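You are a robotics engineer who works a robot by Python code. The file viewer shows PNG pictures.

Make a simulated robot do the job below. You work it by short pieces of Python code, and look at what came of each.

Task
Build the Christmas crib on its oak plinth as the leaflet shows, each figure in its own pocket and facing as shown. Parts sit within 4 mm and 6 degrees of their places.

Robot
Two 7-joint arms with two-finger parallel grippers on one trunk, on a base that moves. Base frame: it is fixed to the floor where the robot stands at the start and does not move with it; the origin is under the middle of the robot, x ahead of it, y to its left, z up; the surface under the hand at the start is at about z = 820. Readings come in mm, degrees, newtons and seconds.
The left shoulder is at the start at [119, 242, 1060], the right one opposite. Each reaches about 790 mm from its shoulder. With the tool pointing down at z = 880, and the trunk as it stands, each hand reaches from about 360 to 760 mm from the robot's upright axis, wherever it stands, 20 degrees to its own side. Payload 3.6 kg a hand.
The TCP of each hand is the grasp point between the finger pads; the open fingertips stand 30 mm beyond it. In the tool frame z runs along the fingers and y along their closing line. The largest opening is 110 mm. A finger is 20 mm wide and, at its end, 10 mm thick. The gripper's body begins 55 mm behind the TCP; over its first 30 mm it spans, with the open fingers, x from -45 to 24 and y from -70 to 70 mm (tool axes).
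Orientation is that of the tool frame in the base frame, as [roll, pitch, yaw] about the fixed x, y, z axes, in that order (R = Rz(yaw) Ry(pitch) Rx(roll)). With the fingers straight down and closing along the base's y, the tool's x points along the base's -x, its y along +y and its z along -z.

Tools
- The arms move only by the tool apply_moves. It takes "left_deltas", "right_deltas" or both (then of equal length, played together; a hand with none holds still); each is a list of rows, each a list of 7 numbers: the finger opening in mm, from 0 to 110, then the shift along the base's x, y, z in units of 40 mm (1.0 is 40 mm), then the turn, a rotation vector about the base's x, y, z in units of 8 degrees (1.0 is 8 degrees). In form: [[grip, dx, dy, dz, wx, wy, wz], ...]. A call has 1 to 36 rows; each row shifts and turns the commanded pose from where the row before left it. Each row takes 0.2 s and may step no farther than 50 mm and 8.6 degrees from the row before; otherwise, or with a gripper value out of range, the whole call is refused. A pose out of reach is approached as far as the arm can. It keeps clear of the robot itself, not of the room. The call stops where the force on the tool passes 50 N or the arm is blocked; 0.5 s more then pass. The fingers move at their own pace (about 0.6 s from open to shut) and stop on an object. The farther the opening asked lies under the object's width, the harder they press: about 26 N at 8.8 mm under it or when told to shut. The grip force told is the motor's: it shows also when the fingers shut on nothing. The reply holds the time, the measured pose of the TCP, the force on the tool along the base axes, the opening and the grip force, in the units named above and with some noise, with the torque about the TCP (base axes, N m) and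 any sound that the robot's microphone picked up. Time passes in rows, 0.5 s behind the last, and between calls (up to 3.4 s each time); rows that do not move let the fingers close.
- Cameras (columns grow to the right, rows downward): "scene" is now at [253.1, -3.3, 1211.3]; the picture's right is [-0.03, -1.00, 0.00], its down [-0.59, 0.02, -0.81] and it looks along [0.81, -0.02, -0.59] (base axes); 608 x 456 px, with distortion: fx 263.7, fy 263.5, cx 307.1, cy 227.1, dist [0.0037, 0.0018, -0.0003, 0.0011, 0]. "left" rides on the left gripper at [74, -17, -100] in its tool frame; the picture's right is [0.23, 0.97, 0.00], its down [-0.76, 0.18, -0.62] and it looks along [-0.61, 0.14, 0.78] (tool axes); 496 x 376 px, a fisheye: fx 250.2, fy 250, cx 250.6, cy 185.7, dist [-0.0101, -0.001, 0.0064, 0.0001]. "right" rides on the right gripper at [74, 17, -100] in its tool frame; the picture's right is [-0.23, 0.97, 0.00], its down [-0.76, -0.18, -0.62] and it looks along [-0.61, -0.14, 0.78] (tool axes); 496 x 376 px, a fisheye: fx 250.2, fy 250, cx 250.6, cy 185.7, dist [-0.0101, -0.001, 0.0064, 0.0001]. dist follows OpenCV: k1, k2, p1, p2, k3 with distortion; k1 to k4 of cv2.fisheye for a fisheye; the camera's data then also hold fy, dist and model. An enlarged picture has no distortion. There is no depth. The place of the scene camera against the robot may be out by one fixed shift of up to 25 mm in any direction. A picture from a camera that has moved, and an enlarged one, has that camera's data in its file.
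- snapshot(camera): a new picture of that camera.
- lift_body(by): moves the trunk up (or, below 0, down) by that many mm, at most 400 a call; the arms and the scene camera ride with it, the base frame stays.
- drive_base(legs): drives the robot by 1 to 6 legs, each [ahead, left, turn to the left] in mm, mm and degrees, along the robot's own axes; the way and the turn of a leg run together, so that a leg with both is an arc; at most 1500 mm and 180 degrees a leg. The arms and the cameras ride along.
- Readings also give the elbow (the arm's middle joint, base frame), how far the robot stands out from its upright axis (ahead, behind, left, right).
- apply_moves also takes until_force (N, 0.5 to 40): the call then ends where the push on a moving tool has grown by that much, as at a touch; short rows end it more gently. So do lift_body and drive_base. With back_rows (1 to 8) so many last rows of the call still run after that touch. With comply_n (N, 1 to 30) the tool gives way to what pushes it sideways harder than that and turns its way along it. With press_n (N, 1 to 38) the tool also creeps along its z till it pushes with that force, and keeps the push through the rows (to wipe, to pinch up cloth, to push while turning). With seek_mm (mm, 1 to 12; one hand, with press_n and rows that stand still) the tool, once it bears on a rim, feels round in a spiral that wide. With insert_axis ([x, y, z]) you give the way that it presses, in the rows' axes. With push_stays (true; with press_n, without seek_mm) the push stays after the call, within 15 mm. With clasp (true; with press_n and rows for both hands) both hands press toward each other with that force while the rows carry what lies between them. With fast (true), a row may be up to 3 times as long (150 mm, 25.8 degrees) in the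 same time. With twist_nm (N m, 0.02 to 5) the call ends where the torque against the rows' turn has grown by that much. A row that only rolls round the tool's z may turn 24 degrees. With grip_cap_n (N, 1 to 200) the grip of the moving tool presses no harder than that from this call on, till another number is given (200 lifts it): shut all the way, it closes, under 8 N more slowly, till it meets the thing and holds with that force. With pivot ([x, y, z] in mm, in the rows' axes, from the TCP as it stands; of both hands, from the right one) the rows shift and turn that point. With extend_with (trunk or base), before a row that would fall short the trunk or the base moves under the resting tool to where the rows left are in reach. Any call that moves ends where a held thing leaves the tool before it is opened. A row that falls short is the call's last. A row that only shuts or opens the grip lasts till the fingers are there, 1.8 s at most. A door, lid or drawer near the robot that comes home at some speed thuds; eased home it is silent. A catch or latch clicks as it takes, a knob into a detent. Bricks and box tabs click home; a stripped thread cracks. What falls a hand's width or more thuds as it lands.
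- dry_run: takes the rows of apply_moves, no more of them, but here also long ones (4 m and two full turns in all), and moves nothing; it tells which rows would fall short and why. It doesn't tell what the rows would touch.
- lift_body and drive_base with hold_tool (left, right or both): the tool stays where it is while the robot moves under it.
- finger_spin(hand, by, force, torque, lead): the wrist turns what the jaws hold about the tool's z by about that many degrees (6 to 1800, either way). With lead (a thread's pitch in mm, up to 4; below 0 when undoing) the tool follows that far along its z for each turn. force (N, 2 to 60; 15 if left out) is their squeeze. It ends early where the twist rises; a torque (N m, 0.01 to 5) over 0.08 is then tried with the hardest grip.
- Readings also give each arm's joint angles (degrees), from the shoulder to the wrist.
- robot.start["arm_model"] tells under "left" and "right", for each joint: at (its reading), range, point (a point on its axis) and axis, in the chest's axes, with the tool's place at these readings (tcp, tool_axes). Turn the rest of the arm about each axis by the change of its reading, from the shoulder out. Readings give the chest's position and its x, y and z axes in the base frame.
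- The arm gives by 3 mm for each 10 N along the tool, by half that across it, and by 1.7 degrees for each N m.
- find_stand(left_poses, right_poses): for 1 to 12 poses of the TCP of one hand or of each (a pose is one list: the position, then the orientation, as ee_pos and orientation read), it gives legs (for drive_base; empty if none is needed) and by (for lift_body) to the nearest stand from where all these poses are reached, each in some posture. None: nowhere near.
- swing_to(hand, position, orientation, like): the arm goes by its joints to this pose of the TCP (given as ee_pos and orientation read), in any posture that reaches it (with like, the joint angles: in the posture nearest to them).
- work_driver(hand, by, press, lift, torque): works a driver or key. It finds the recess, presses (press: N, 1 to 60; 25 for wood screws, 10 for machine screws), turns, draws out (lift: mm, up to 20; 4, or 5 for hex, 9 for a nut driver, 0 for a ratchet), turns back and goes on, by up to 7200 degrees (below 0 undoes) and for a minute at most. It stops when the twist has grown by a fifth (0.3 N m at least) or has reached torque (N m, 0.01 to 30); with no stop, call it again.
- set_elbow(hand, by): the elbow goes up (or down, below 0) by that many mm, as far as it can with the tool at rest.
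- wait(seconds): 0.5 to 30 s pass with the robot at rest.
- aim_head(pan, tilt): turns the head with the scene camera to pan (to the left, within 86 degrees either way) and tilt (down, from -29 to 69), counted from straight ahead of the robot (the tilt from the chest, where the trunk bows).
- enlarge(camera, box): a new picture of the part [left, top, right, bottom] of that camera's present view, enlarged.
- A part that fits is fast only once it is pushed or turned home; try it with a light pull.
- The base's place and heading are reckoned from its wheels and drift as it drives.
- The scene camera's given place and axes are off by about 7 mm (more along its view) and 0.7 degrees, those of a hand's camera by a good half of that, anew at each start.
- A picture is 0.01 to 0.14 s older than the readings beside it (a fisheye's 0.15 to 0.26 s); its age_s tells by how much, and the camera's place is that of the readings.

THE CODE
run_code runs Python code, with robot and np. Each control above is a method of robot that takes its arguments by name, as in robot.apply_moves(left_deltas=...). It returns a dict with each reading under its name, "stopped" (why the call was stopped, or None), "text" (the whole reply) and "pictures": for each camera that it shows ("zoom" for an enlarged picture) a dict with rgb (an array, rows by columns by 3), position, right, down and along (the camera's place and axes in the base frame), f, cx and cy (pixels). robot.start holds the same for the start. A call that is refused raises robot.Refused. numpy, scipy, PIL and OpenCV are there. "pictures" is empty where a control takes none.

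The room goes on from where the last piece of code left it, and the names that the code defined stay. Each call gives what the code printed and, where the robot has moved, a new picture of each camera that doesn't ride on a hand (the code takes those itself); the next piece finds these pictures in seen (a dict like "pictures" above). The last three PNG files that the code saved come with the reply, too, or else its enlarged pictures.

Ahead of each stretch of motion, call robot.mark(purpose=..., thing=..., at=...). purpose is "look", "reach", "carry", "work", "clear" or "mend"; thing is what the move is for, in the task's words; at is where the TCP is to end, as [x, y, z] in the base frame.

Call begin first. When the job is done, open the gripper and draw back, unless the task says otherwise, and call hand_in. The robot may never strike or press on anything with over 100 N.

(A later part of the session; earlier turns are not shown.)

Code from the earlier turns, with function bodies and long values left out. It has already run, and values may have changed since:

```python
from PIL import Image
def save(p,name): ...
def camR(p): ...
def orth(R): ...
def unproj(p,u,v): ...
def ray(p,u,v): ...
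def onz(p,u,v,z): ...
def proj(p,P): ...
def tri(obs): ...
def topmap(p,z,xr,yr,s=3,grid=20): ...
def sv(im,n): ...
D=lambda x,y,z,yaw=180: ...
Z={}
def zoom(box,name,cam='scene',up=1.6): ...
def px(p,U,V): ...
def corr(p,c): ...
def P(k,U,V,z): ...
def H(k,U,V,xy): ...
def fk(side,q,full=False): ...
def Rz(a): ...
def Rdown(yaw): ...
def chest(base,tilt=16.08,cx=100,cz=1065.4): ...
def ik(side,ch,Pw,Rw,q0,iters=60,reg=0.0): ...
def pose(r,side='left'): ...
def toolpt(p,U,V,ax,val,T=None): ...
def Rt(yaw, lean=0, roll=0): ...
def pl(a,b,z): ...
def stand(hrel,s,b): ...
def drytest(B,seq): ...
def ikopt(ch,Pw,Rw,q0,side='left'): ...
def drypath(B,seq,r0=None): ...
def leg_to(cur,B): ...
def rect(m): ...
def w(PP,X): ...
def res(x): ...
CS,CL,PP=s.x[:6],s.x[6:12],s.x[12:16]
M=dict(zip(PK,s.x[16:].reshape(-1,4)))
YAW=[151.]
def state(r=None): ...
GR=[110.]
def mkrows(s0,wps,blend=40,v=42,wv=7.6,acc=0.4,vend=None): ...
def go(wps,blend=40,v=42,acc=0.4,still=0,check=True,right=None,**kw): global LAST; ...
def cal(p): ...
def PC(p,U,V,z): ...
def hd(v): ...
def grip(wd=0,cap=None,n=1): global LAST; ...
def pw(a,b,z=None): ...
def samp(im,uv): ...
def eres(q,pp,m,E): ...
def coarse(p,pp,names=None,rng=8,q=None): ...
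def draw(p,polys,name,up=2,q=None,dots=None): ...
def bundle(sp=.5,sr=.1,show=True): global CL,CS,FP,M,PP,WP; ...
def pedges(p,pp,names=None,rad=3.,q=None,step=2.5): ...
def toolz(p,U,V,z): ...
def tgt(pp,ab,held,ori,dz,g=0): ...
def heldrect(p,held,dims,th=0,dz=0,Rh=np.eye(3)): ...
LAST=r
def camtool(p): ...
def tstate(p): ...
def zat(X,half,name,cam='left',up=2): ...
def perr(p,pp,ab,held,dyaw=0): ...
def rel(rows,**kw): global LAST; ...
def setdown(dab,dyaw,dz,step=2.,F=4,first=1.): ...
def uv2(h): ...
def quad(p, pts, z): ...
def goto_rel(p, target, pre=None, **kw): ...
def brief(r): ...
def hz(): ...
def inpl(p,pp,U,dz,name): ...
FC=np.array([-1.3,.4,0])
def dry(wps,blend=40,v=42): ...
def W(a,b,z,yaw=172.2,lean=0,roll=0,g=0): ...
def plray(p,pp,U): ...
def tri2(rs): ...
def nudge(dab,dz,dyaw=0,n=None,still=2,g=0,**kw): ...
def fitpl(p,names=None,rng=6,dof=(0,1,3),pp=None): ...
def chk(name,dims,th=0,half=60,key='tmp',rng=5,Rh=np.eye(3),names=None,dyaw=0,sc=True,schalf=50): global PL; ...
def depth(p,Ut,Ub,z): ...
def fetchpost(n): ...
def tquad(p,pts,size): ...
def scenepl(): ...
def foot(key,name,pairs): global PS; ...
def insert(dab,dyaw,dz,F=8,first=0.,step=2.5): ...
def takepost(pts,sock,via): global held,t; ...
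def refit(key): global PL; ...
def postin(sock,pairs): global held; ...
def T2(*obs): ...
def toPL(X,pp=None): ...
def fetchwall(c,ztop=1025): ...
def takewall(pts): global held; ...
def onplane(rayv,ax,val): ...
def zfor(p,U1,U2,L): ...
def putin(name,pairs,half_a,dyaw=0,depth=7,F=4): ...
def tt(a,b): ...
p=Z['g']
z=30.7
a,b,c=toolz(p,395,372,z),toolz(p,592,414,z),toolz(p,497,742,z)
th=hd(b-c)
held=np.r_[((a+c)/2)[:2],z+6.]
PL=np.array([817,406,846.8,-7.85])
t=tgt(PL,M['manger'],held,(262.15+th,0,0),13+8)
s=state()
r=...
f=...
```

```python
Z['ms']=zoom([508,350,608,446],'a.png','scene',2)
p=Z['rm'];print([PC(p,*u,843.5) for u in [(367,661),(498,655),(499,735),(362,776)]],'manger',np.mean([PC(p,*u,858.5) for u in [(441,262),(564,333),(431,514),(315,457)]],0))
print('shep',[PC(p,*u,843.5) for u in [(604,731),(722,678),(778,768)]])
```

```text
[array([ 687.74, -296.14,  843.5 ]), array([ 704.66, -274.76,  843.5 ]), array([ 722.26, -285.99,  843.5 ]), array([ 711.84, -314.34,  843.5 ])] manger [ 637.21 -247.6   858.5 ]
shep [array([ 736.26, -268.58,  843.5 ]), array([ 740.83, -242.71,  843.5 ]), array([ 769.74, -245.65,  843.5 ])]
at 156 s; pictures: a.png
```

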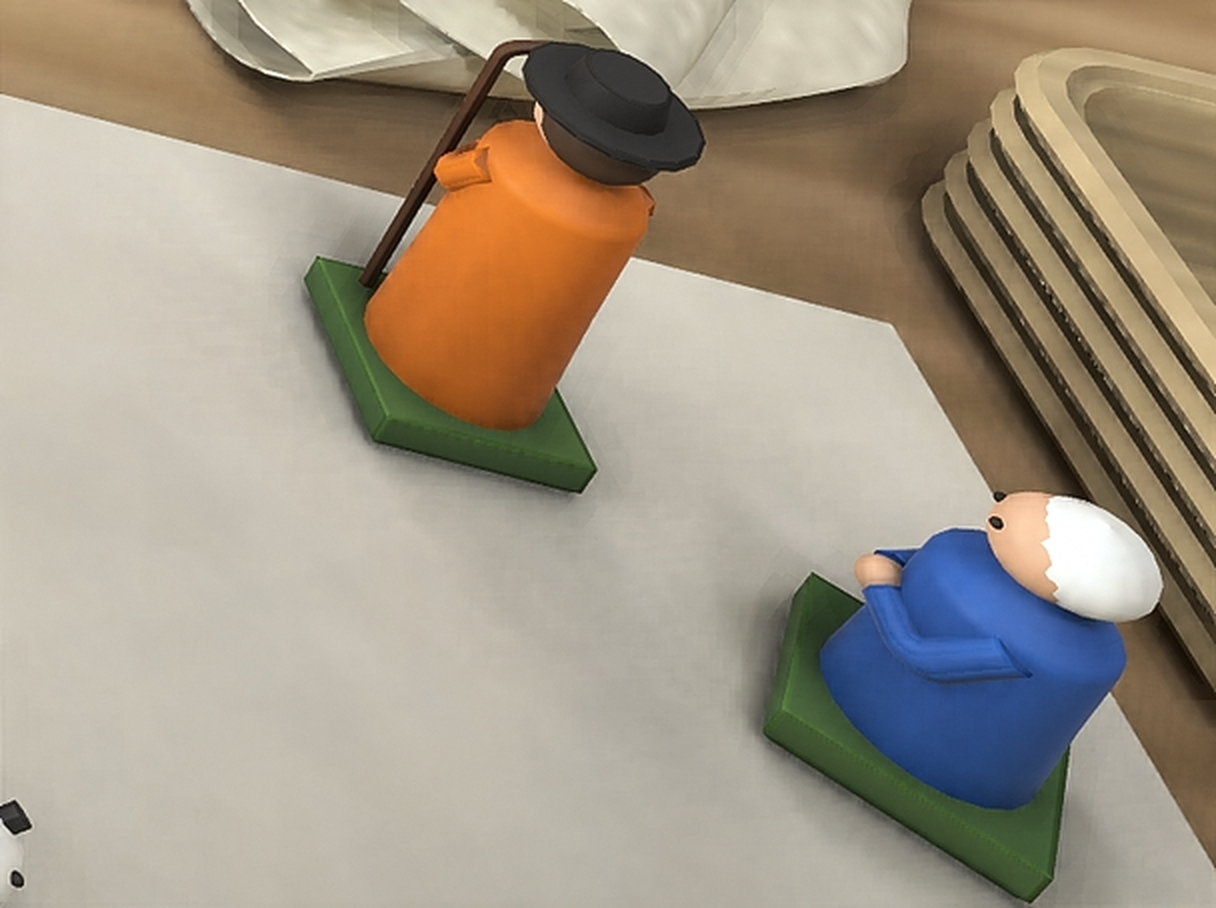

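```python
q=np.array([PC('ms',*u,843.5) for u in [(812,575),(775,712),(1050,876)]]);cm=(q[0]+q[2])/2;print('mary',cm,hd(q[0]-q[1]),hd(q[1]-q[2]),np.linalg.norm(q[0]-q[1]),np.linalg.norm(q[2]-q[1]))
q=np.array([PC('ms',*u,843.5) for u in [(318,258),(385,416),(597,468)]]);cs_=(q[0]+q[2])/2;print('shep',cs_,hd(q[0]-q[1]),hd(q[1]-q[2]),np.linalg.norm(q[0]-q[1]),np.linalg.norm(q[2]-q[1]))
print('hat top',H(cal(Z['ms']),627,78,cs_),'mary head',H(cal(Z['ms']),1075,556,cm))
print('trays top corner',H(cal(Z['ms']),1017,75,PC('ms',925,225,822)),'mat corner',PC('ms',893,325,836.5))
print('shep at first',PC('o1',975,693,843.5))
Z['tmp']=zoom([400,380,520,456],'b.png','scene',1.5)
p=robot.enlarge(camera='right',box=[230,10,400,200])['pictures']['zoom'];p['cam']='right';p['up']=2;Z['ra']=p;Image.fromarray(p['rgb']).resize((992,992),Image.LANCZOS).save('a.png')
```

```text
mary [ 712.24 -298.41  843.5 ] -38.55825929515301 56.22210491760356 28.532768062054622 28.1849631156104
shep [ 757.47 -260.79  843.5 ] -6.172166217030304 84.98525879176445 27.397632925213237 28.223463659026887
hat top [ 757.78 -260.45  911.02] mary head [ 711.84 -298.73  884.35]
trays top corner [ 819.73 -371.93  860.08] mat corner [ 783.94 -341.22  836.5 ]
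shep at first [ 745.31 -195.99  843.5 ]
at 156 s; pictures: b.png, a.png
```

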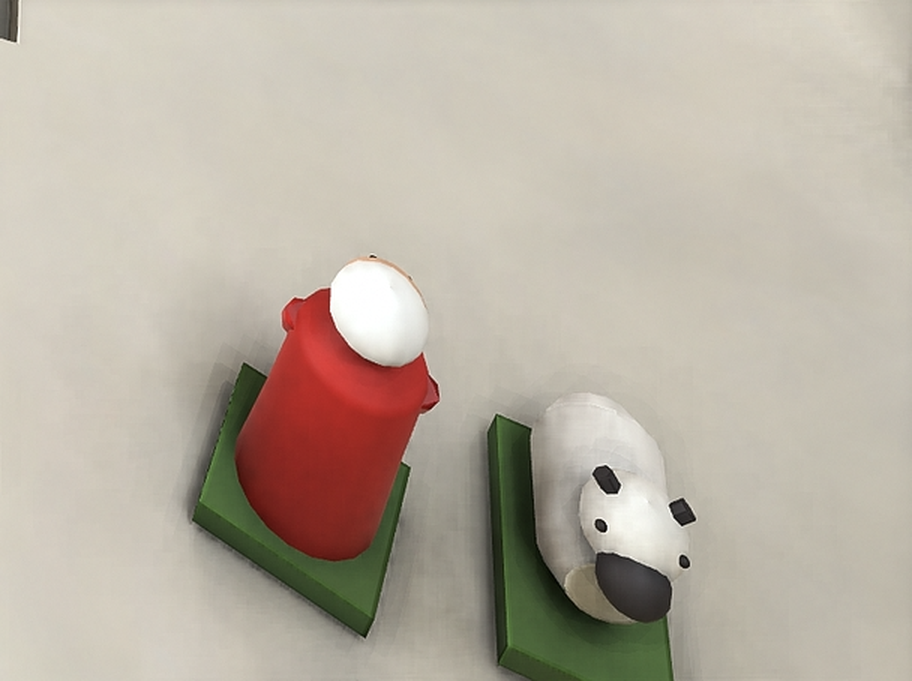

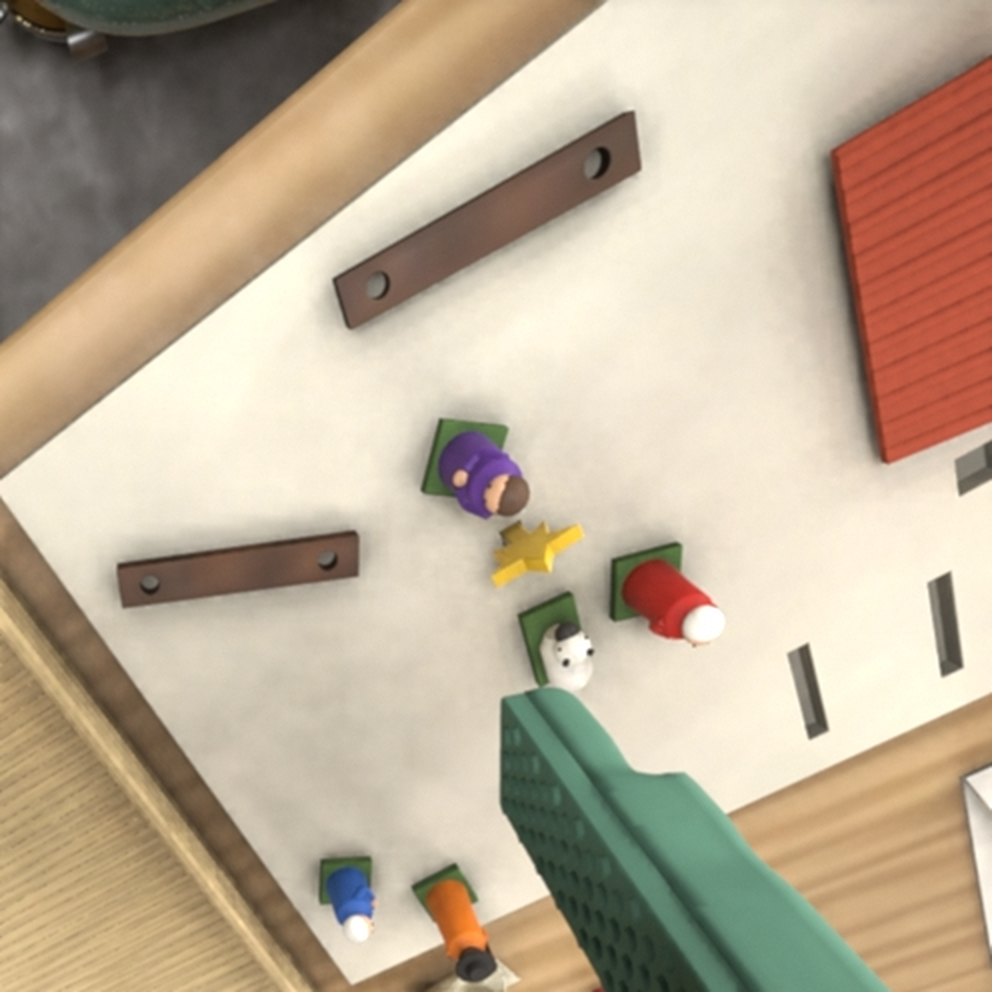

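```python
ZM=836.3
def figpose(c,h,lean,hc,up=0,g=40,dz=19.5):
    G=np.array([c[0],c[1],ZM+hc+up]);return [*(G-Rt(h,lean)@[FC[0],FC[1],dz]),h,lean,0,g]
s=state();robot.mark(purpose='clear',thing='child',at=[float(s[0]),float(s[1]),950]);grip(24)
t=figpose([710,-298.5],53,12,28,up=42);robot.mark(purpose='reach',thing='Mary',at=[float(t[0]),float(t[1]),884])
r=go([[s[0],s[1],935,s[3]-2,0,0,24],W(-58,-30,955,245,g=26),W(-58,-160,975,195,g=30),[t[0]-5,t[1]+20,985,60,11,0,40],t],blend=[15,20,60,30],still=2,acc=.35)
if r: Z['g']=zat([710,-298,855],50,'a.png');print(tstate(Z['g']))
```

```text
t 156.5 st [789.1 404.  893.8 262.8   0.2   0.1] F [0.2, 0.2, 0.2] tq [-0.06, -0.03, -0.02] grip 24.5 0.1 q [ 102  105  -83  108  129 -114  152] stop: 
t 163.5 st [ 713.5 -292.8  924.9   52.7   12.3   -0.1] F [-0.1, 0.0, 0.4] tq [0.0, 0.01, 0.0] grip 39.7 0.1 q [  98  -16  -48   38  103 -126   -7] stop: 
[ 714.01 -292.03  925.82   52.65   12.13   -0.1 ]
at 163 s; pictures: scene, a.png
```

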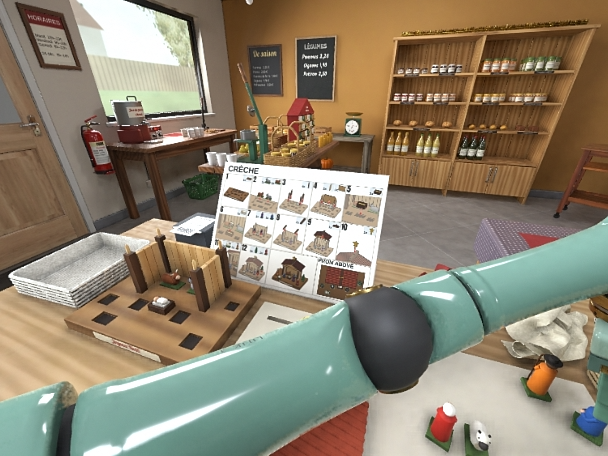

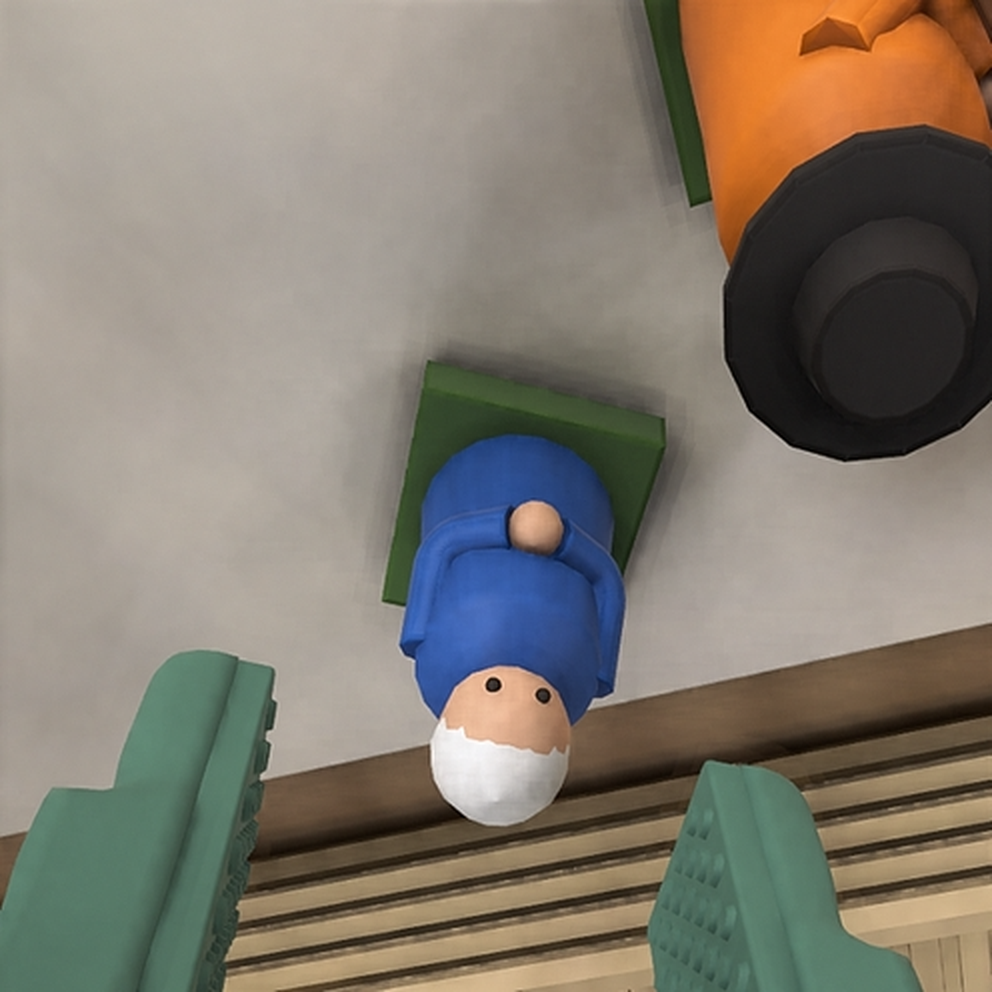

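```python
def tri3(p,pts,L=27.4):
    # near-left, near-right, far-left corners of a base's top
    f=lambda z:np.array([PC(p,*u,z) for u in pts]);zc=cal(p)['position'][2];q=f(843.5);Ls=L if hasattr(L,'__len__') else (L,L)
    k=(Ls[0]+Ls[1])/(np.linalg.norm(q[1]-q[0])+np.linalg.norm(q[2]-q[0]));z=zc-(zc-843.5)*k;zz=(z+843.5)/2;q=f(zz)
    h1=hd(q[0]-q[2]);h2=hd(q[1]-q[0])+90;h2=h1+(h2-h1+180)%360-180;h=(h1+h2)/2;h+=360*np.round((YAW[0]-h)/360);c=(q[1]+q[2])/2;print('z by size',round(z,1),'centre',c,'yaw',round(h1,1),round(h2,1));return c,h
p=Z['g'];c,h=tri3(p,[(424,388),(665,446),(382,602)]);print(LAST['left_elbow'],'hat',PC(p,897,343,913))
```

```text
z by size 848.1 centre [ 711.34 -300.05  845.78] yaw 52.7 52.9
[635.5, 3.8, 1037.9] hat [ 757.12 -262.48  913.  ]
at 163 s; pictures: none, as the robot has not moved
```

```python
t=figpose(c,52.8,12,30,g=38);pre=figpose(c,52.8,12,30,up=25,g=39)
goto_rel(p,t,pre=pre,v=20,blend=12)
grip(0,15)
Z['g']=zat([*c[:2],850],45,'a.png');print(tstate(Z['g']),LAST['left_elbow'])
```

```text
t 164.7 st [ 714.3 -296.1  884.2   53.4   11.9    0.5] F [0.2, 0.3, 0.1] tq [0.0, 0.0, 0.01] grip 38.1 0.0 q [  94  -16  -49   36   98 -120  -12] stop: 
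t 166.0 st [ 713.8 -295.8  884.    53.1   11.9   -0. ] F [0.0, -0.4, 0.7] tq [-0.01, 0.05, 0.04] grip 20.5 12.7 q [  94  -16  -50   38   98 -120  -12] stop: 
[ 712.66 -295.71  882.35   52.93   11.79   -0.05] [629.4, -3.3, 1015.9]
at 166 s; pictures: scene, a.png
```

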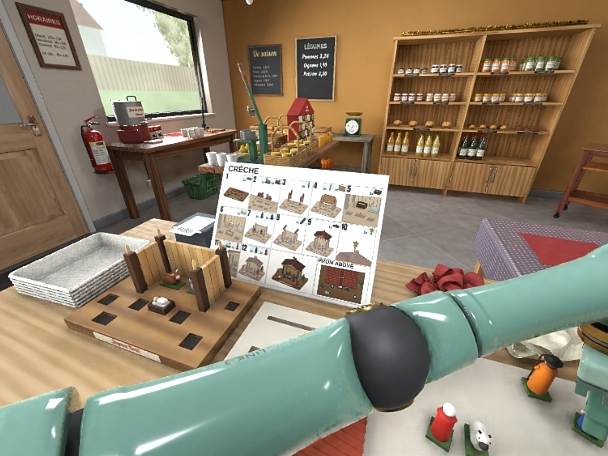

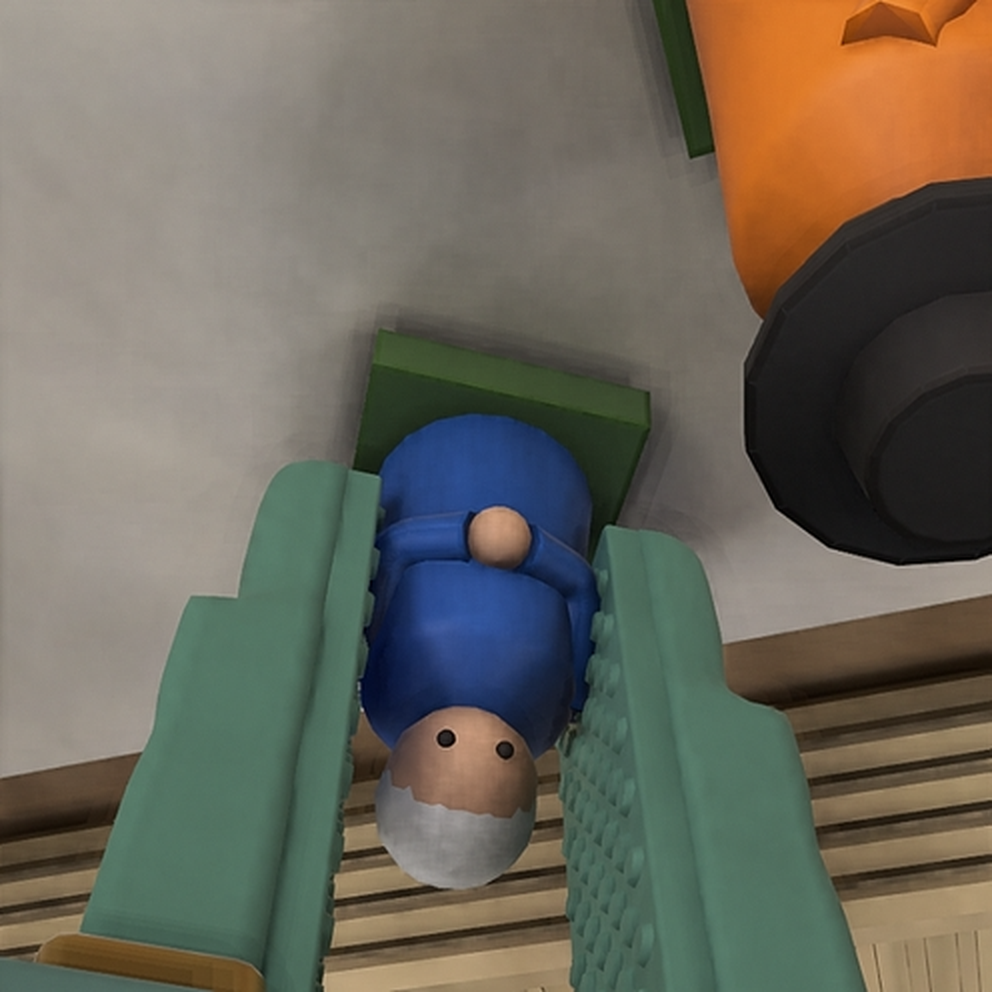

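```python
def heldfig(p,UL,UR,L=27.5,Ld=None):
    # visible lower front corners of a level base
    global held,Rh,LEAN,DY
    Ld=Ld or L;zc=cal(p)['position'][2];z=zc-(zc-838)*L/np.linalg.norm(PC(p,*UL,838)-PC(p,*UR,838));a,b=PC(p,*UL,z),PC(p,*UR,z);h=hd(b-a)+90;c=(a+b)/2-np.r_[uv2(h),0]*Ld/2
    T,R=p['tool'];s=tstate(p);held=R.T@(c-T);Rh=R.T@Rdown(h);LEAN=s[4];DY=(s[3]-h+180)%360-180;print('z',round(z,1),'held',held,'lean',LEAN.round(2),'yaw offset',round(DY,2))
heldfig(Z['g'],(379,329),(649,393))
PL=np.array([817,406.5,846.8,-7.87]);t=tgt(PL,M['mary'],held,(172.13+DY,LEAN,0),9);print(np.array(t));s=state()
robot.mark(purpose='carry',thing='Mary',at=[float(t[0]),float(t[1]),890])
r=go([[s[0],s[1],990,s[3],LEAN,0,0],W(-80,-330,985,130,LEAN),W(-75,-20,955,168,LEAN),[t[0]-4,t[1],935,t[3],LEAN,0,0],t],blend=[25,60,35,15],still=2,acc=.3)
if r and not r['stopped']: d=chk('mary',(27.5,27.5),0,half=45,key='h',Rh=Rh,schalf=55)
```

```text
z 838.4 held [ 4.29 -0.11 44.04] lean 11.79 yaw offset 0.4
[785.36 465.02 899.78 172.53  11.79   0.     0.  ]
t 171.7 st [785.1 466.2 897.1 172.6  11.9   0.2] F [-0.4, -0.5, -0.1] tq [0.02, 0.02, 0.02] grip 20.5 15.9 q [ 109  117  -88  108  119 -101   44] stop: 
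wide [816.17 406.52 846.72  -7.77] 146 0.12
near [816.15 406.56 846.72  -7.77] 42 0.21
move [ 0.18 -0.45 -5.81] in plinth axes [ 0.24 -0.43 -5.81] tool yaw 172.55 plinth yaw -7.77
at 172 s; pictures: scene, a.png, b.png
```

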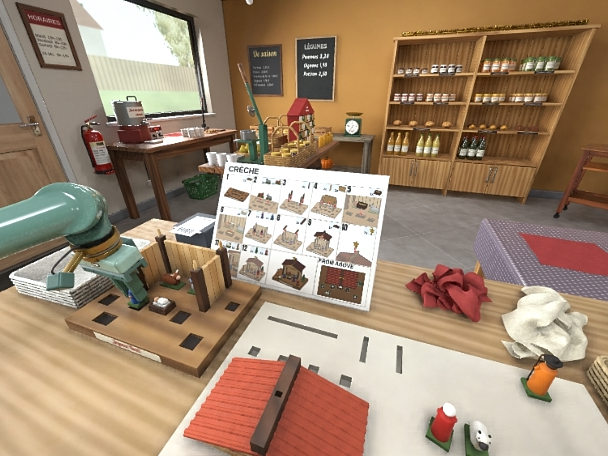

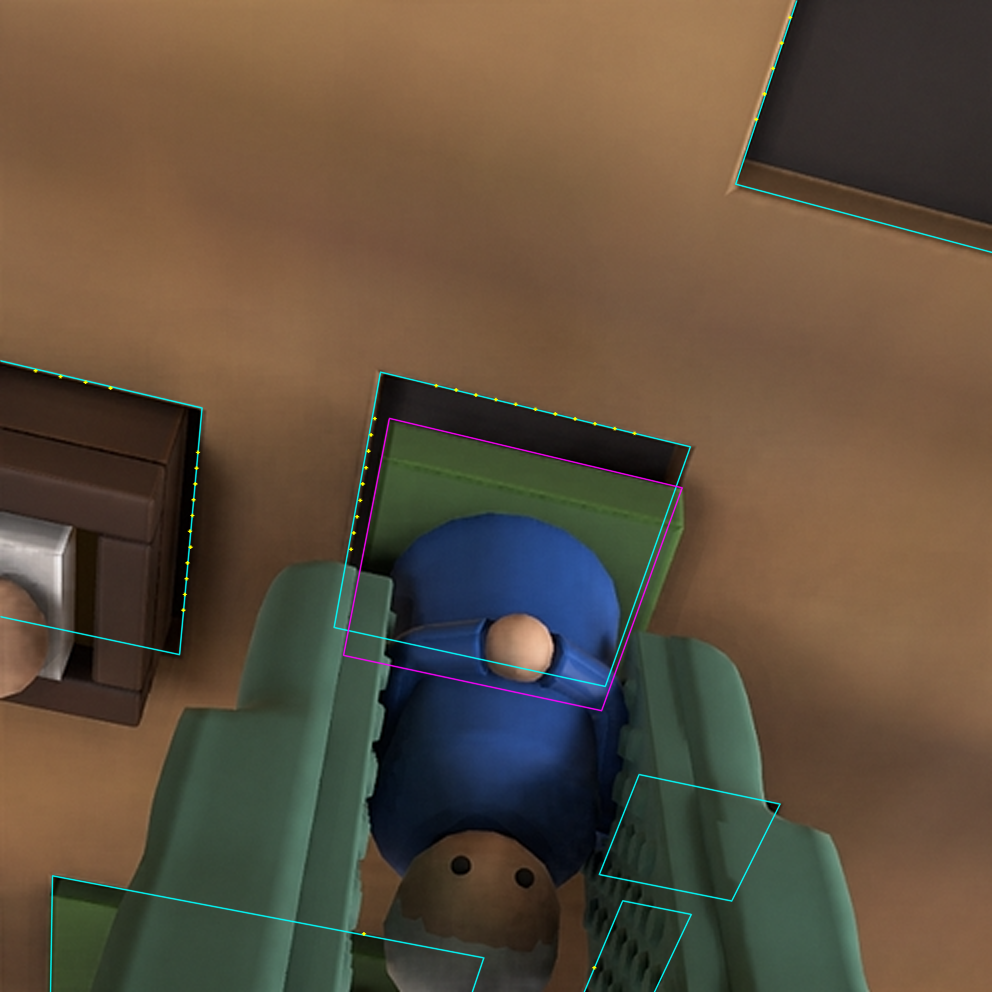

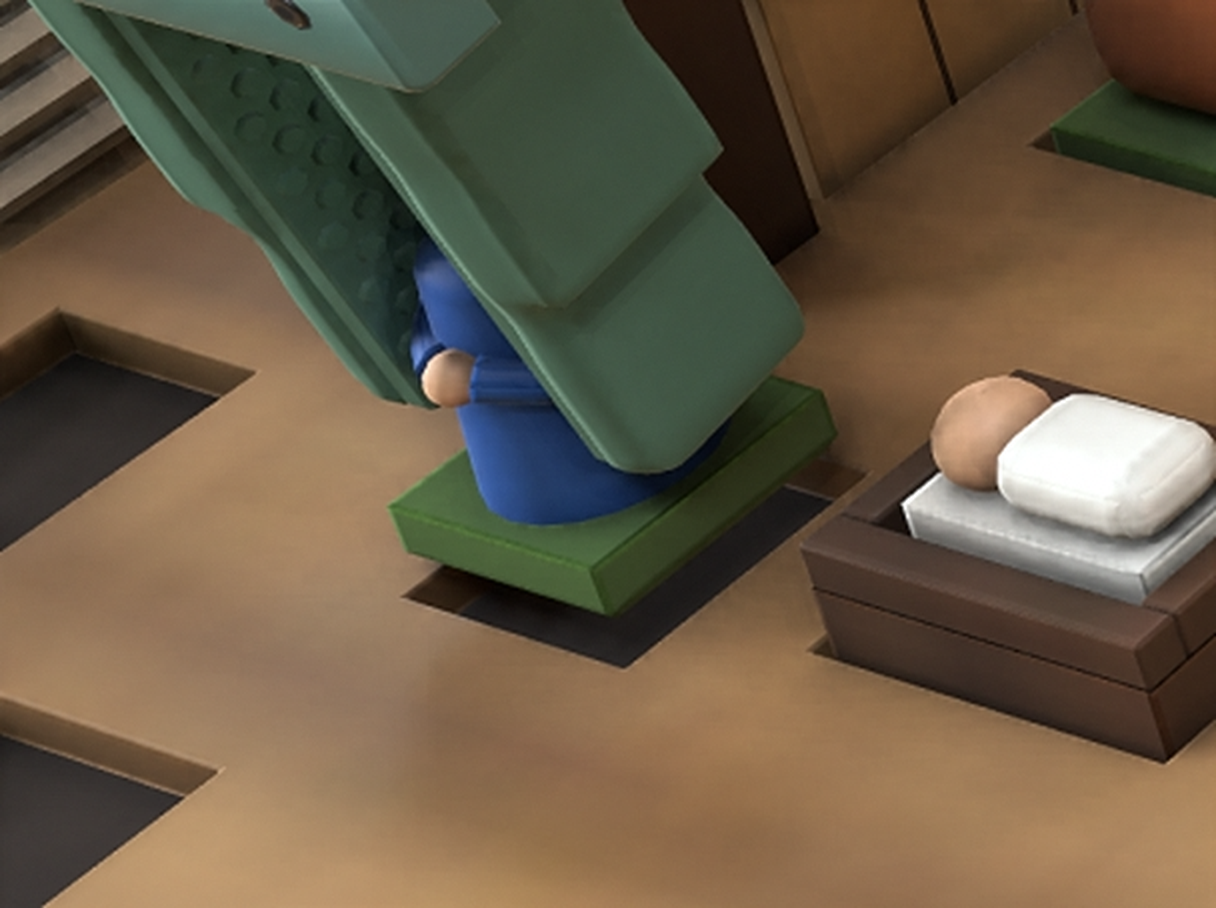

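```python
putin('mary',[((389,419),(609,615)),((682,488),(408,553))],13.75)
Z['tmp']=zat(w(PP,[-34,45,15]),55,'b.png','scene')
p=Z['ra'];print('jos',[PC(p,*u,843.5) for u in [(440,418),(508,427),(423,492)]],'red',[PC(p,*u,843.5) for u in [(682,543),(616,563),(615,620)]])
print('jos o2',[PC('o2',*u,843.5) for u in [(291,187),(427,275),(421,403)]])
```

```text
scene wide [813.9  402.67 847.72  -7.91] 227 0.17
scene near [813.73 402.41 847.72  -7.91]
[-13.6  -13.26   5.44] 0.04 tool [ 17.52 -13.73  41.72]
[-13.32  14.47   4.78] 0.03 tool [17.23 14.   42.38]
foot centre [0.29 0.6  5.11] edge angle -0.59
t 173.6 st [785.9 465.5 887.6 172.6  12.    0.2] F [1.4, 1.8, 1.8] tq [0.02, -0.08, 0.0] grip 20.5 15.3 q [109 117 -90 108 117 -98  43] stop: 
sank 9.6
jos [array([ 542.67, -136.73,  843.5 ]), array([ 563.79, -117.89,  843.5 ]), array([ 562.11, -156.35,  843.5 ])] red [array([654.67, -83.28, 843.5 ]), array([ 643.71, -108.24,  843.5 ]), array([ 667.54, -119.42,  843.5 ])]
jos o2 [array([ 544.73, -138.04,  843.5 ]), array([ 565.35, -119.11,  843.5 ]), array([ 584.01, -139.37,  843.5 ])]
at 174 s; pictures: scene, b.png
```

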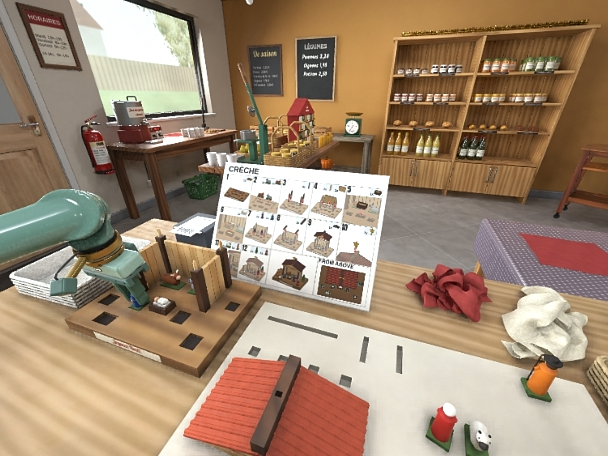

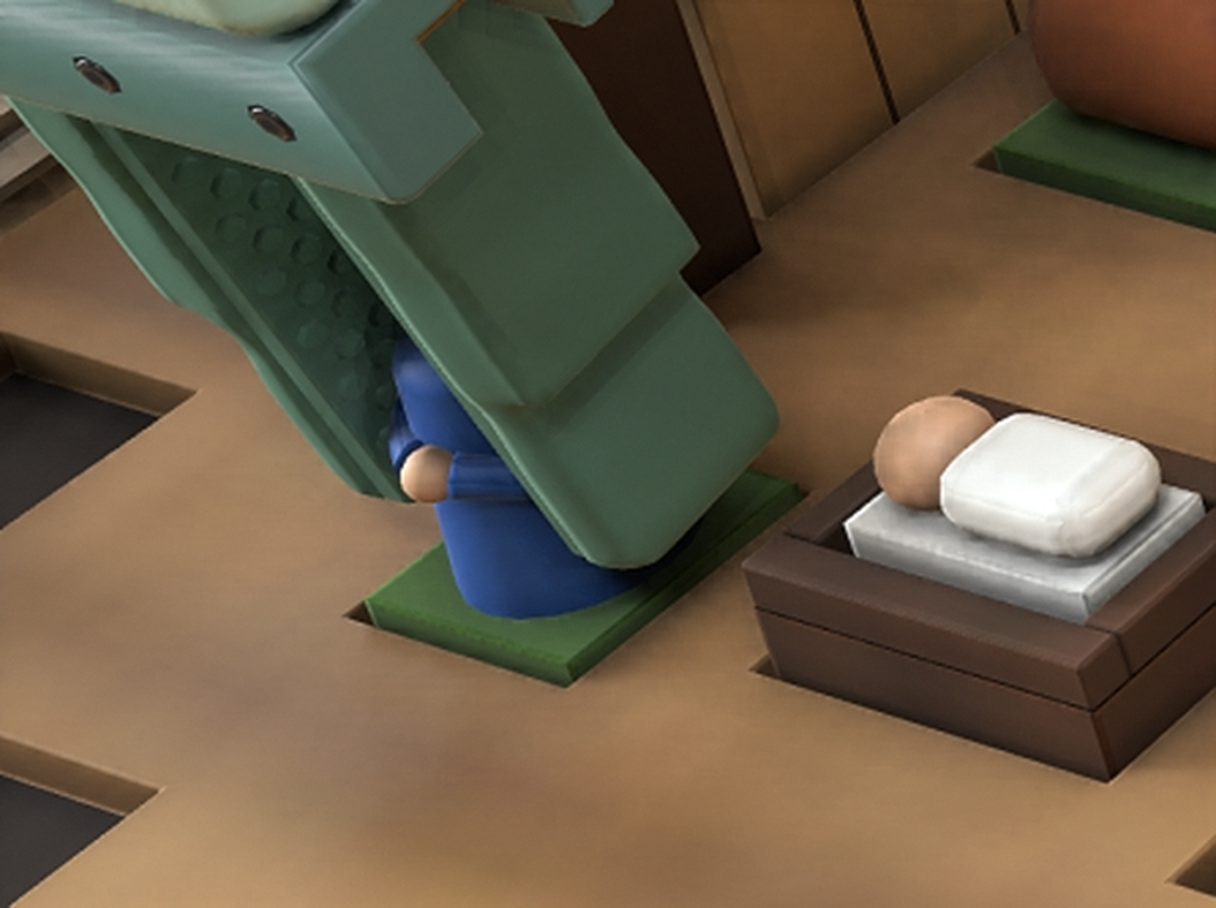

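```python
def dry2(wps,right=None,blend=25):
    rows,S=mkrows(state(),wps,blend,42)
    if len(rows)>36: k=len(rows)/30;rows,S=mkrows(state(),wps,blend,42*k,wv=7.6*k)
    a=dict(left_deltas=rows)
    if right is not None:
        n=len(rows);ww=np.r_[np.ones(6)/6,np.zeros(n-6)];a['right_deltas']=[[110,*map(float,np.array(right)*x/40),0,0,0] for x in ww]
    return robot.dry_run(**a)['text'][:260]
s=state();cj=[564,-138.5]
for h,ln,hp in ((222.5,12,172.1),(222.5,8,172.1),(42.5,-12,-7.9)):
    t=figpose(cj,h,ln,40,up=42);t2=figpose(cj,h,ln,40);tp=W(-42,-53,900,hp,ln)
    wp=[[s[0],s[1],950,s[3],12,0,34],W(-80,-40,965,172.2+(h-172.2)*.1,12,g=34),[t[0],t[1],985,h,ln,0,40],t2]
    back=[[t[0],t[1],985,h,ln,0,40],W(-80,-100,965,hp,ln),tp]
    for right in (None,[-138,-137,0]): print(h,ln,right,dry2(wp,right),'|| +back:',dry2(wp+back,right)[:130])
```

```text
222.5 12 None left hand would fall short: row 9, 10, 11 (row 9: joint 4 at its end (1 is at the shoulder); short by 29.0 mm and 2.0 degrees; another posture of the arm reaches the last pose; with extend_with the robot looks for a place from which the rows are in reach) || +back: left hand would fall short: row 9, 10, 11 (row 9: joint 4 at its end (1 is at the shoulder); short by 29.0 mm and 2.0 degrees; ano
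222.5 12 [-138, -137, 0] left hand would fall short: row 9, 10, 11 (row 9: joint 4 at its end (1 is at the shoulder); short by 29.0 mm and 2.0 degrees; another posture of the arm reaches the last pose; with extend_with the robot looks for a place from which the rows are in reach)
righ || +back: left hand would fall short: row 9, 10, 11 (row 9: joint 4 at its end (1 is at the shoulder); short by 29.0 mm and 2.0 degrees; ano
222.5 8 None left hand would fall short: row 10 (row 10: joint 4 at its end (1 is at the shoulder); short by 42.0 mm and 3.0 degrees; another posture of the arm reaches the last pose; with extend_with the robot looks for a place from which the rows are in reach) || +back: left hand would fall short: row 10 (row 10: joint 4 at its end (1 is at the shoulder); short by 42.0 mm and 3.0 degrees; another p
222.5 8 [-138, -137, 0] left hand would fall short: row 10 (row 10: joint 4 at its end (1 is at the shoulder); short by 42.0 mm and 3.0 degrees; another posture of the arm reaches the last pose; with extend_with the robot looks for a place from which the rows are in reach)
right hand || +back: left hand would fall short: row 10 (row 10: joint 4 at its end (1 is at the shoulder); short by 42.0 mm and 3.0 degrees; another p
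42.5 -12 None left hand would fall short: row 21 (row 21: the arm would meet the other arm; short by 34.0 mm and 7.0 degrees; another posture of the arm reaches the last pose; with extend_with the robot looks for a place from which the rows are in reach) || +back: left hand would fall short: row 16, 17, 18, 25 (row 16: the arm would meet the other arm; short by 33.0 mm and 7.0 degrees; anothe
42.5 -12 [-138, -137, 0] right hand would fall short: row 4, 5, 6 (row 4: joint 1, 7 at its end (1 is at the shoulder); short by 12.0 mm and 0.0 degrees; another posture of the arm reaches the last pose; with extend_with the robot looks for a place from which the rows are in reach) || +back: left hand would fall short: row 25 (row 25: joint 4 at its end (1 is at the shoulder); short by 55.0 mm and 6.0 degrees; another p
at 174 s; pictures: scene
```

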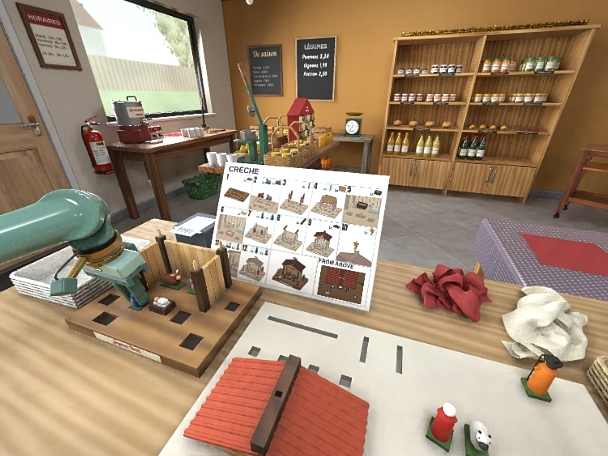

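```python
for h,ln,hp in ((222.5,12,172.1),(222.5,8,172.1)):
    t=figpose(cj,h,ln,40,up=42);t2=figpose(cj,h,ln,40);tp=W(-42,-53,900,hp,ln)
    wp=[[s[0],s[1],950,s[3],12,0,34],W(-65,-110,965,176,12,g=34),W(-50,-330,975,195,ln,g=36),[t[0],t[1],985,h,ln,0,40],t2]
    back=[[t[0],t[1],975,h,ln,0,40],W(-50,-330,975,195,ln),W(-65,-110,955,hp,ln),tp]
    for right in (None,[-60,-130,-60]): print(h,ln,right,dry2(wp,right,40),'|| +back:',dry2(wp+back,right,40)[:130])
```

```text
222.5 12 None left hand would fall short: row 18, 19 (row 18: the arm would meet the other arm; short by 19.0 mm and 2.0 degrees; another posture of the arm reaches the last pose; with extend_with the robot looks for a place from which the rows are in reach) || +back: left hand would fall short: row 18, 19 (row 18: the arm would meet the other arm; short by 9.0 mm and 1.0 degrees; another posture
222.5 12 [-60, -130, -60] every row is in reach || +back: every row is in reach
222.5 8 None left hand would fall short: row 18, 19 (row 18: the arm would meet the other arm; short by 5.0 mm and 0.0 degrees; another posture of the arm reaches the last pose; with extend_with the robot looks for a place from which the rows are in reach) || +back: left hand would fall short: row 19 (row 19: the arm would meet the other arm; short by 28.0 mm and 1.0 degrees; another posture of
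222.5 8 [-60, -130, -60] every row is in reach || +back: every row is in reach
at 174 s; pictures: scene
```

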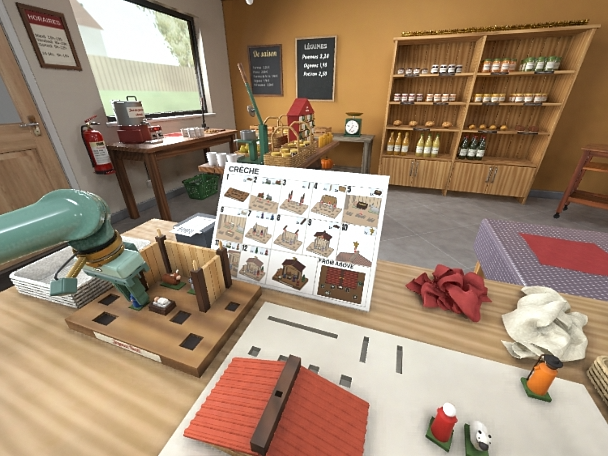

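```python
def go(wps,blend=40,v=42,acc=0.4,still=0,check=True,right=None,**kw):
    global LAST
    rows,S=mkrows(state(),wps,blend,v,acc=acc);rows+=[[rows[-1][0],0,0,0,0,0,0]]*still;rr=None
    if right is not None:
        n=len(rows);ww=np.zeros(n);m=min(9,n);ww[:m]=np.sin(np.pi*(np.arange(m)+.5)/m);ww/=ww.sum();rr=[[110,*map(float,np.array(right)*x/40),0,0,0] for x in ww]
    if check and len(rows)<=36:
        t=robot.dry_run(left_deltas=rows,**({'right_deltas':rr} if rr else {}))['text']
        if 'every row' not in t: print('NOT RUN',t);return None
    elif check:
        t=dry2(wps,right,blend)
        if 'every row' not in t: print('NOT RUN',t);return None
    for i in range(0,len(rows),36):
        a=dict(left_deltas=rows[i:i+36])
        if rr: a['right_deltas']=rr[i:i+36]
        r=robot.apply_moves(**a,**kw);LAST=r
        if r['stopped']:break
    YAW[0]=S[-1][3];GR[0]=S[-1][6];brief(r);return r
s=state();robot.mark(purpose='clear',thing='Mary',at=[float(s[0]),float(s[1]),950]);grip(31)
t=figpose(cj,222.5,10,40,up=46,g=33);robot.mark(purpose='reach',thing='Joseph',at=[float(t[0]),float(t[1]),896])
r=go([[s[0]-8,s[1],960,s[3],12,0,31],W(-65,-110,965,176,12,g=32),W(-50,-330,975,195,10,g=33),[t[0],t[1],985,222.5,10,0,33],t],blend=[22,50,70,25],still=2,acc=.3,right=[-65,-145,-60])
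if r: Z['g']=zat([564,-138,865],55,'a.png');print(tstate(Z['g']),LAST['right_ee_pos'])
```

```text
t 174.2 st [785.9 464.8 887.  172.6  11.9   0.2] F [0.7, 1.2, 0.1] tq [-0.04, -0.01, 0.0] grip 31.5 0.0 q [109 117 -90 108 117 -98  43] stop: 
NOT RUN right hand would fall short: row 8 (row 8: joint 1, 7 at its end (1 is at the shoulder); short by 13.0 mm and 0.0 degrees; another posture of the arm reaches the last pose; with extend_with the robot looks for a place from which the rows are in reach)
at 174 s; pictures: scene
```

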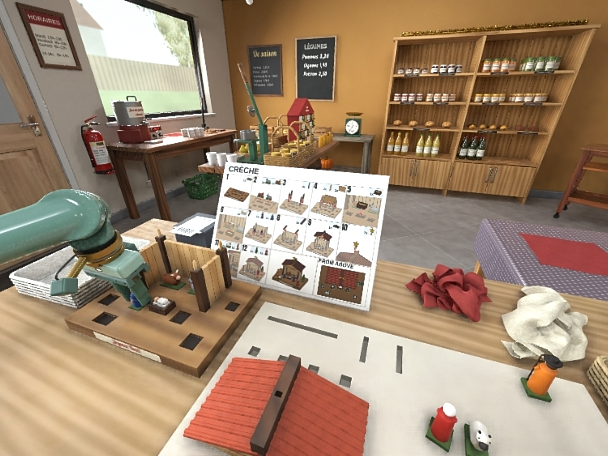

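```python
r=go([[s[0]-8,s[1],960,s[3],12,0,31],W(-65,-110,965,176,12,g=32),W(-50,-330,975,195,10,g=33),[t[0],t[1],985,222.5,10,0,33],t],blend=[22,50,70,25],still=2,acc=.3,right=[-50,-135,-110])
if r: Z['g']=zat([564,-138,865],55,'a.png');print(tstate(Z['g']),LAST['right_ee_pos'],LAST['right_joint angles'])
```

```text
t 179.3 st [ 559.8 -142.7  939.7  222.2   10.    -0.3] F [0.4, 0.0, -0.1] tq [0.02, 0.01, -0.04] grip 32.5 0.1 q [ 154   -6 -122  103  155  -74  172] stop: 
[ 561.04 -143.65  940.3   222.19    9.93   -0.18] [422.0, -367.7, 1057.4] [148.2, 64.2, -100.6, 121.2, -107.4, 130.8, -168.5]
at 179 s; pictures: scene, a.png
```

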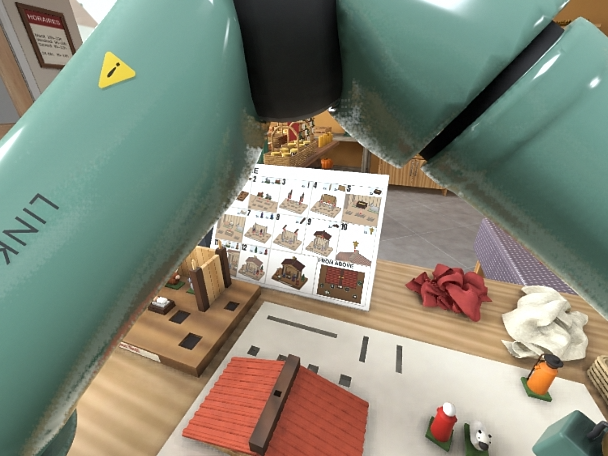

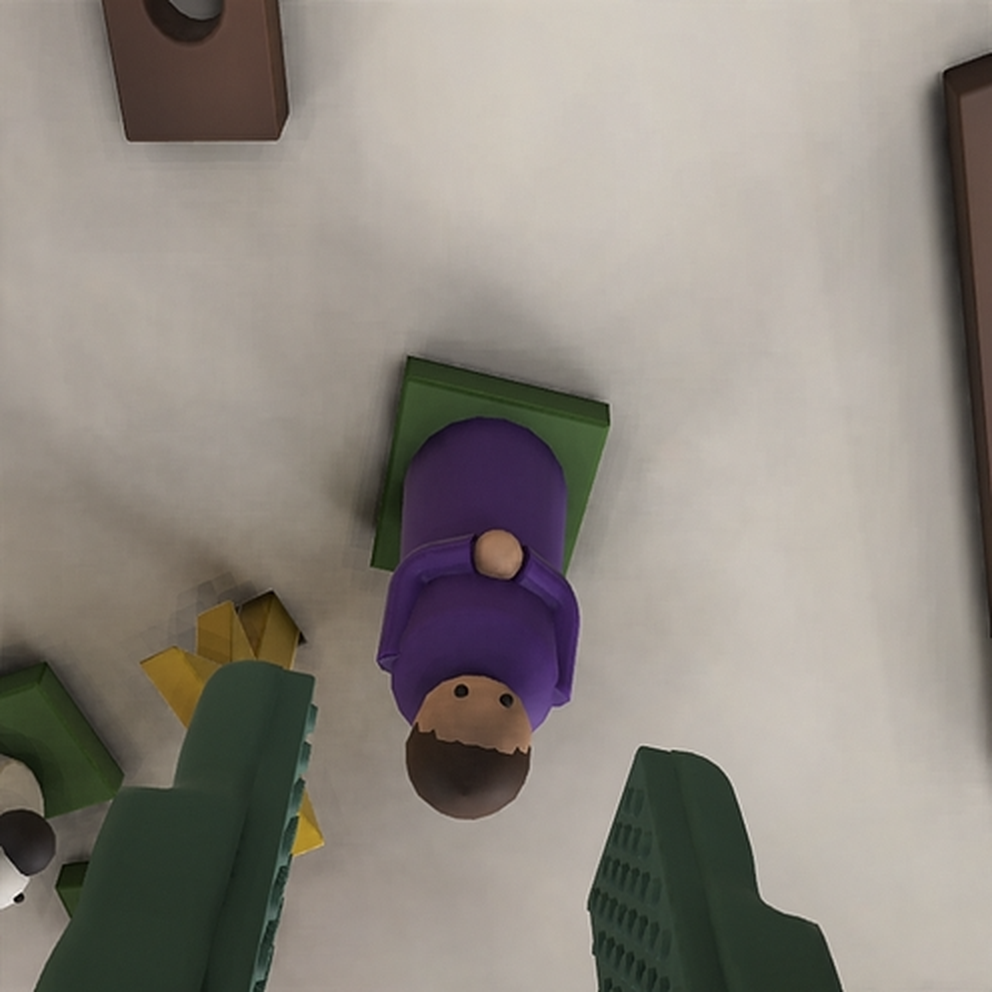

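```python
p=Z['g'];c,h=tri3(p,[(405,377),(610,425),(370,566)],27.6)
for z in (874,880): print('star tip (front, side)',Rz(h).T@(PC(p,140,662,z)-c))
t=figpose(c,min(h,222.5),10,41,g=31);pre=figpose(c,min(h,222.5),10,41,up=28,g=31)
r=goto_rel(p,t,pre=pre,v=20,blend=12)
if r and not r['stopped']:
    grip(0,15);Z['g']=zat([*c[:2],855],50,'a.png');print(tstate(Z['g']),LAST['left_elbow'])
```

```text
z by size 844.6 centre [ 566.17 -137.7   844.05] yaw -137.7 -137.1
star tip (front, side) [-17.08  41.12  29.95]
star tip (front, side) [-12.84  40.12  35.95]
t 180.6 st [ 561.5 -140.9  896.8  222.6    9.7    0.1] F [1.0, 0.8, 0.4] tq [0.0, -0.03, 0.03] grip 30.9 0.0 q [ 150   -9 -126  105  149  -66  173] stop: 
t 181.9 st [ 560.7 -141.   897.1  222.7   10.     0.2] F [-0.6, 0.9, 3.1] tq [0.08, 0.02, -0.05] grip 19.9 14.8 q [ 151   -9 -126  105  149  -66  173] stop: 
[ 561.96 -141.8   896.45  222.54   10.01    0.12] [590.2, 60.1, 1262.7]
at 182 s; pictures: scene, a.png
```

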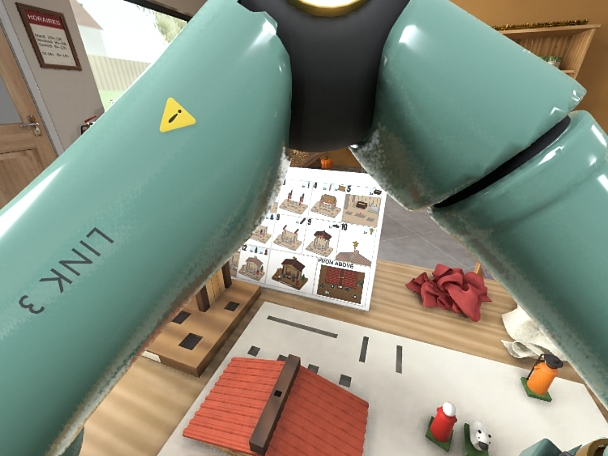

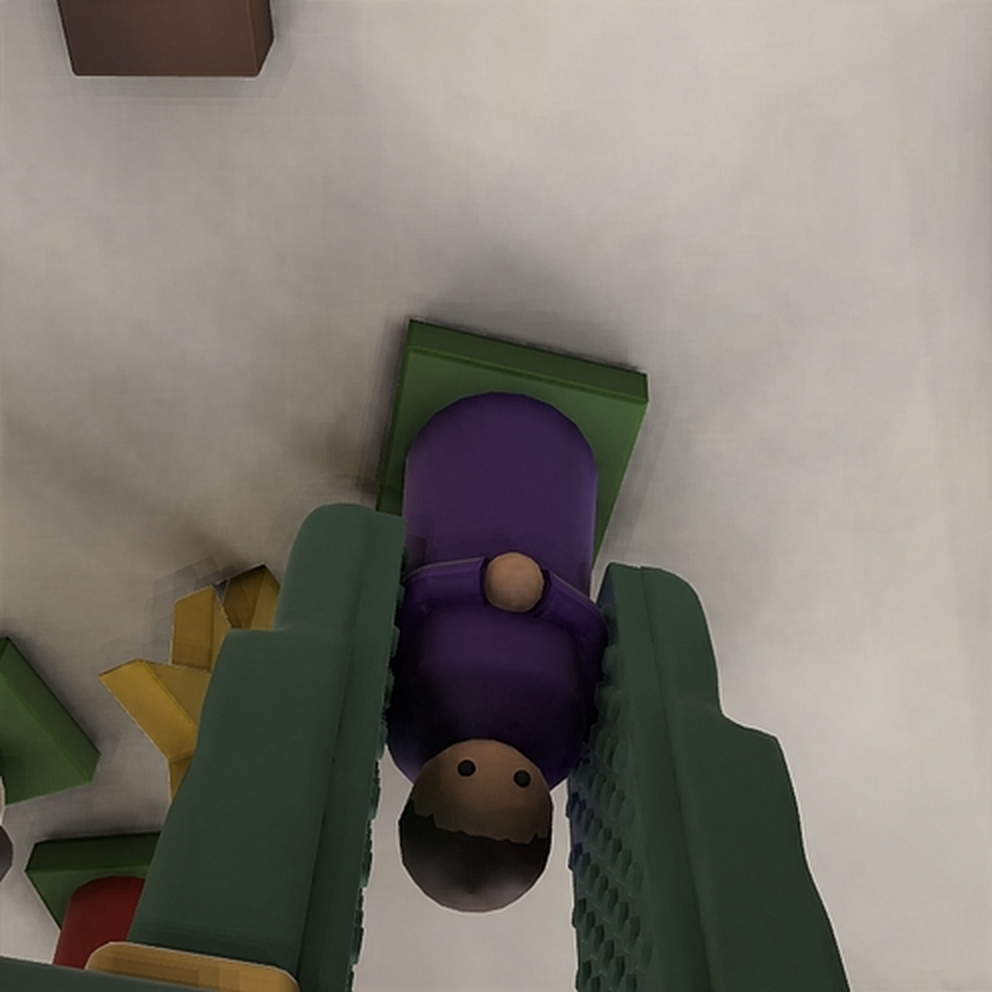

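```python
heldfig(Z['g'],(410,319),(646,374),27.6)
PL=np.array([817,406,846.8,-7.85]);t=tgt(PL,M['jos'],held,(172.15+DY,LEAN,0),9);print(np.array(t));s=state()
robot.mark(purpose='carry',thing='Joseph',at=[float(t[0]),float(t[1]),902])
r=go([[s[0],s[1],995,s[3]-2,LEAN,0,0],W(-50,-330,990,195,LEAN),W(-68,-120,960,175,LEAN),[t[0]-4,t[1],945,t[3],LEAN,0,0],t],blend=[22,70,35,15],still=2,acc=.3)
if r and not r['stopped']: d=chk('jos',(27.6,27.6),0,half=45,key='h',Rh=Rh,schalf=55)
```

```text
z 838.0 held [ 6.1  -0.09 58.29] lean 10.01 yaw offset -0.28
[771.49 358.77 914.26 171.87  10.01   0.     0.  ]
t 186.4 st [774.3 359.4 914.8 171.9   9.8  -0.2] F [0.2, 0.1, -0.2] tq [0.01, 0.02, -0.02] grip 19.9 15.3 q [ 144  110 -109  122  128 -128   79] stop: 
wide [816.27 405.41 845.98  -7.85] 148 0.22
near [816.53 405.62 845.98  -7.85] 48 0.38
move [-1.91 -1.11 -9.54] in plinth axes [-1.74 -1.36 -9.54] tool yaw 171.81 plinth yaw -7.85
at 186 s; pictures: scene, a.png, b.png
```

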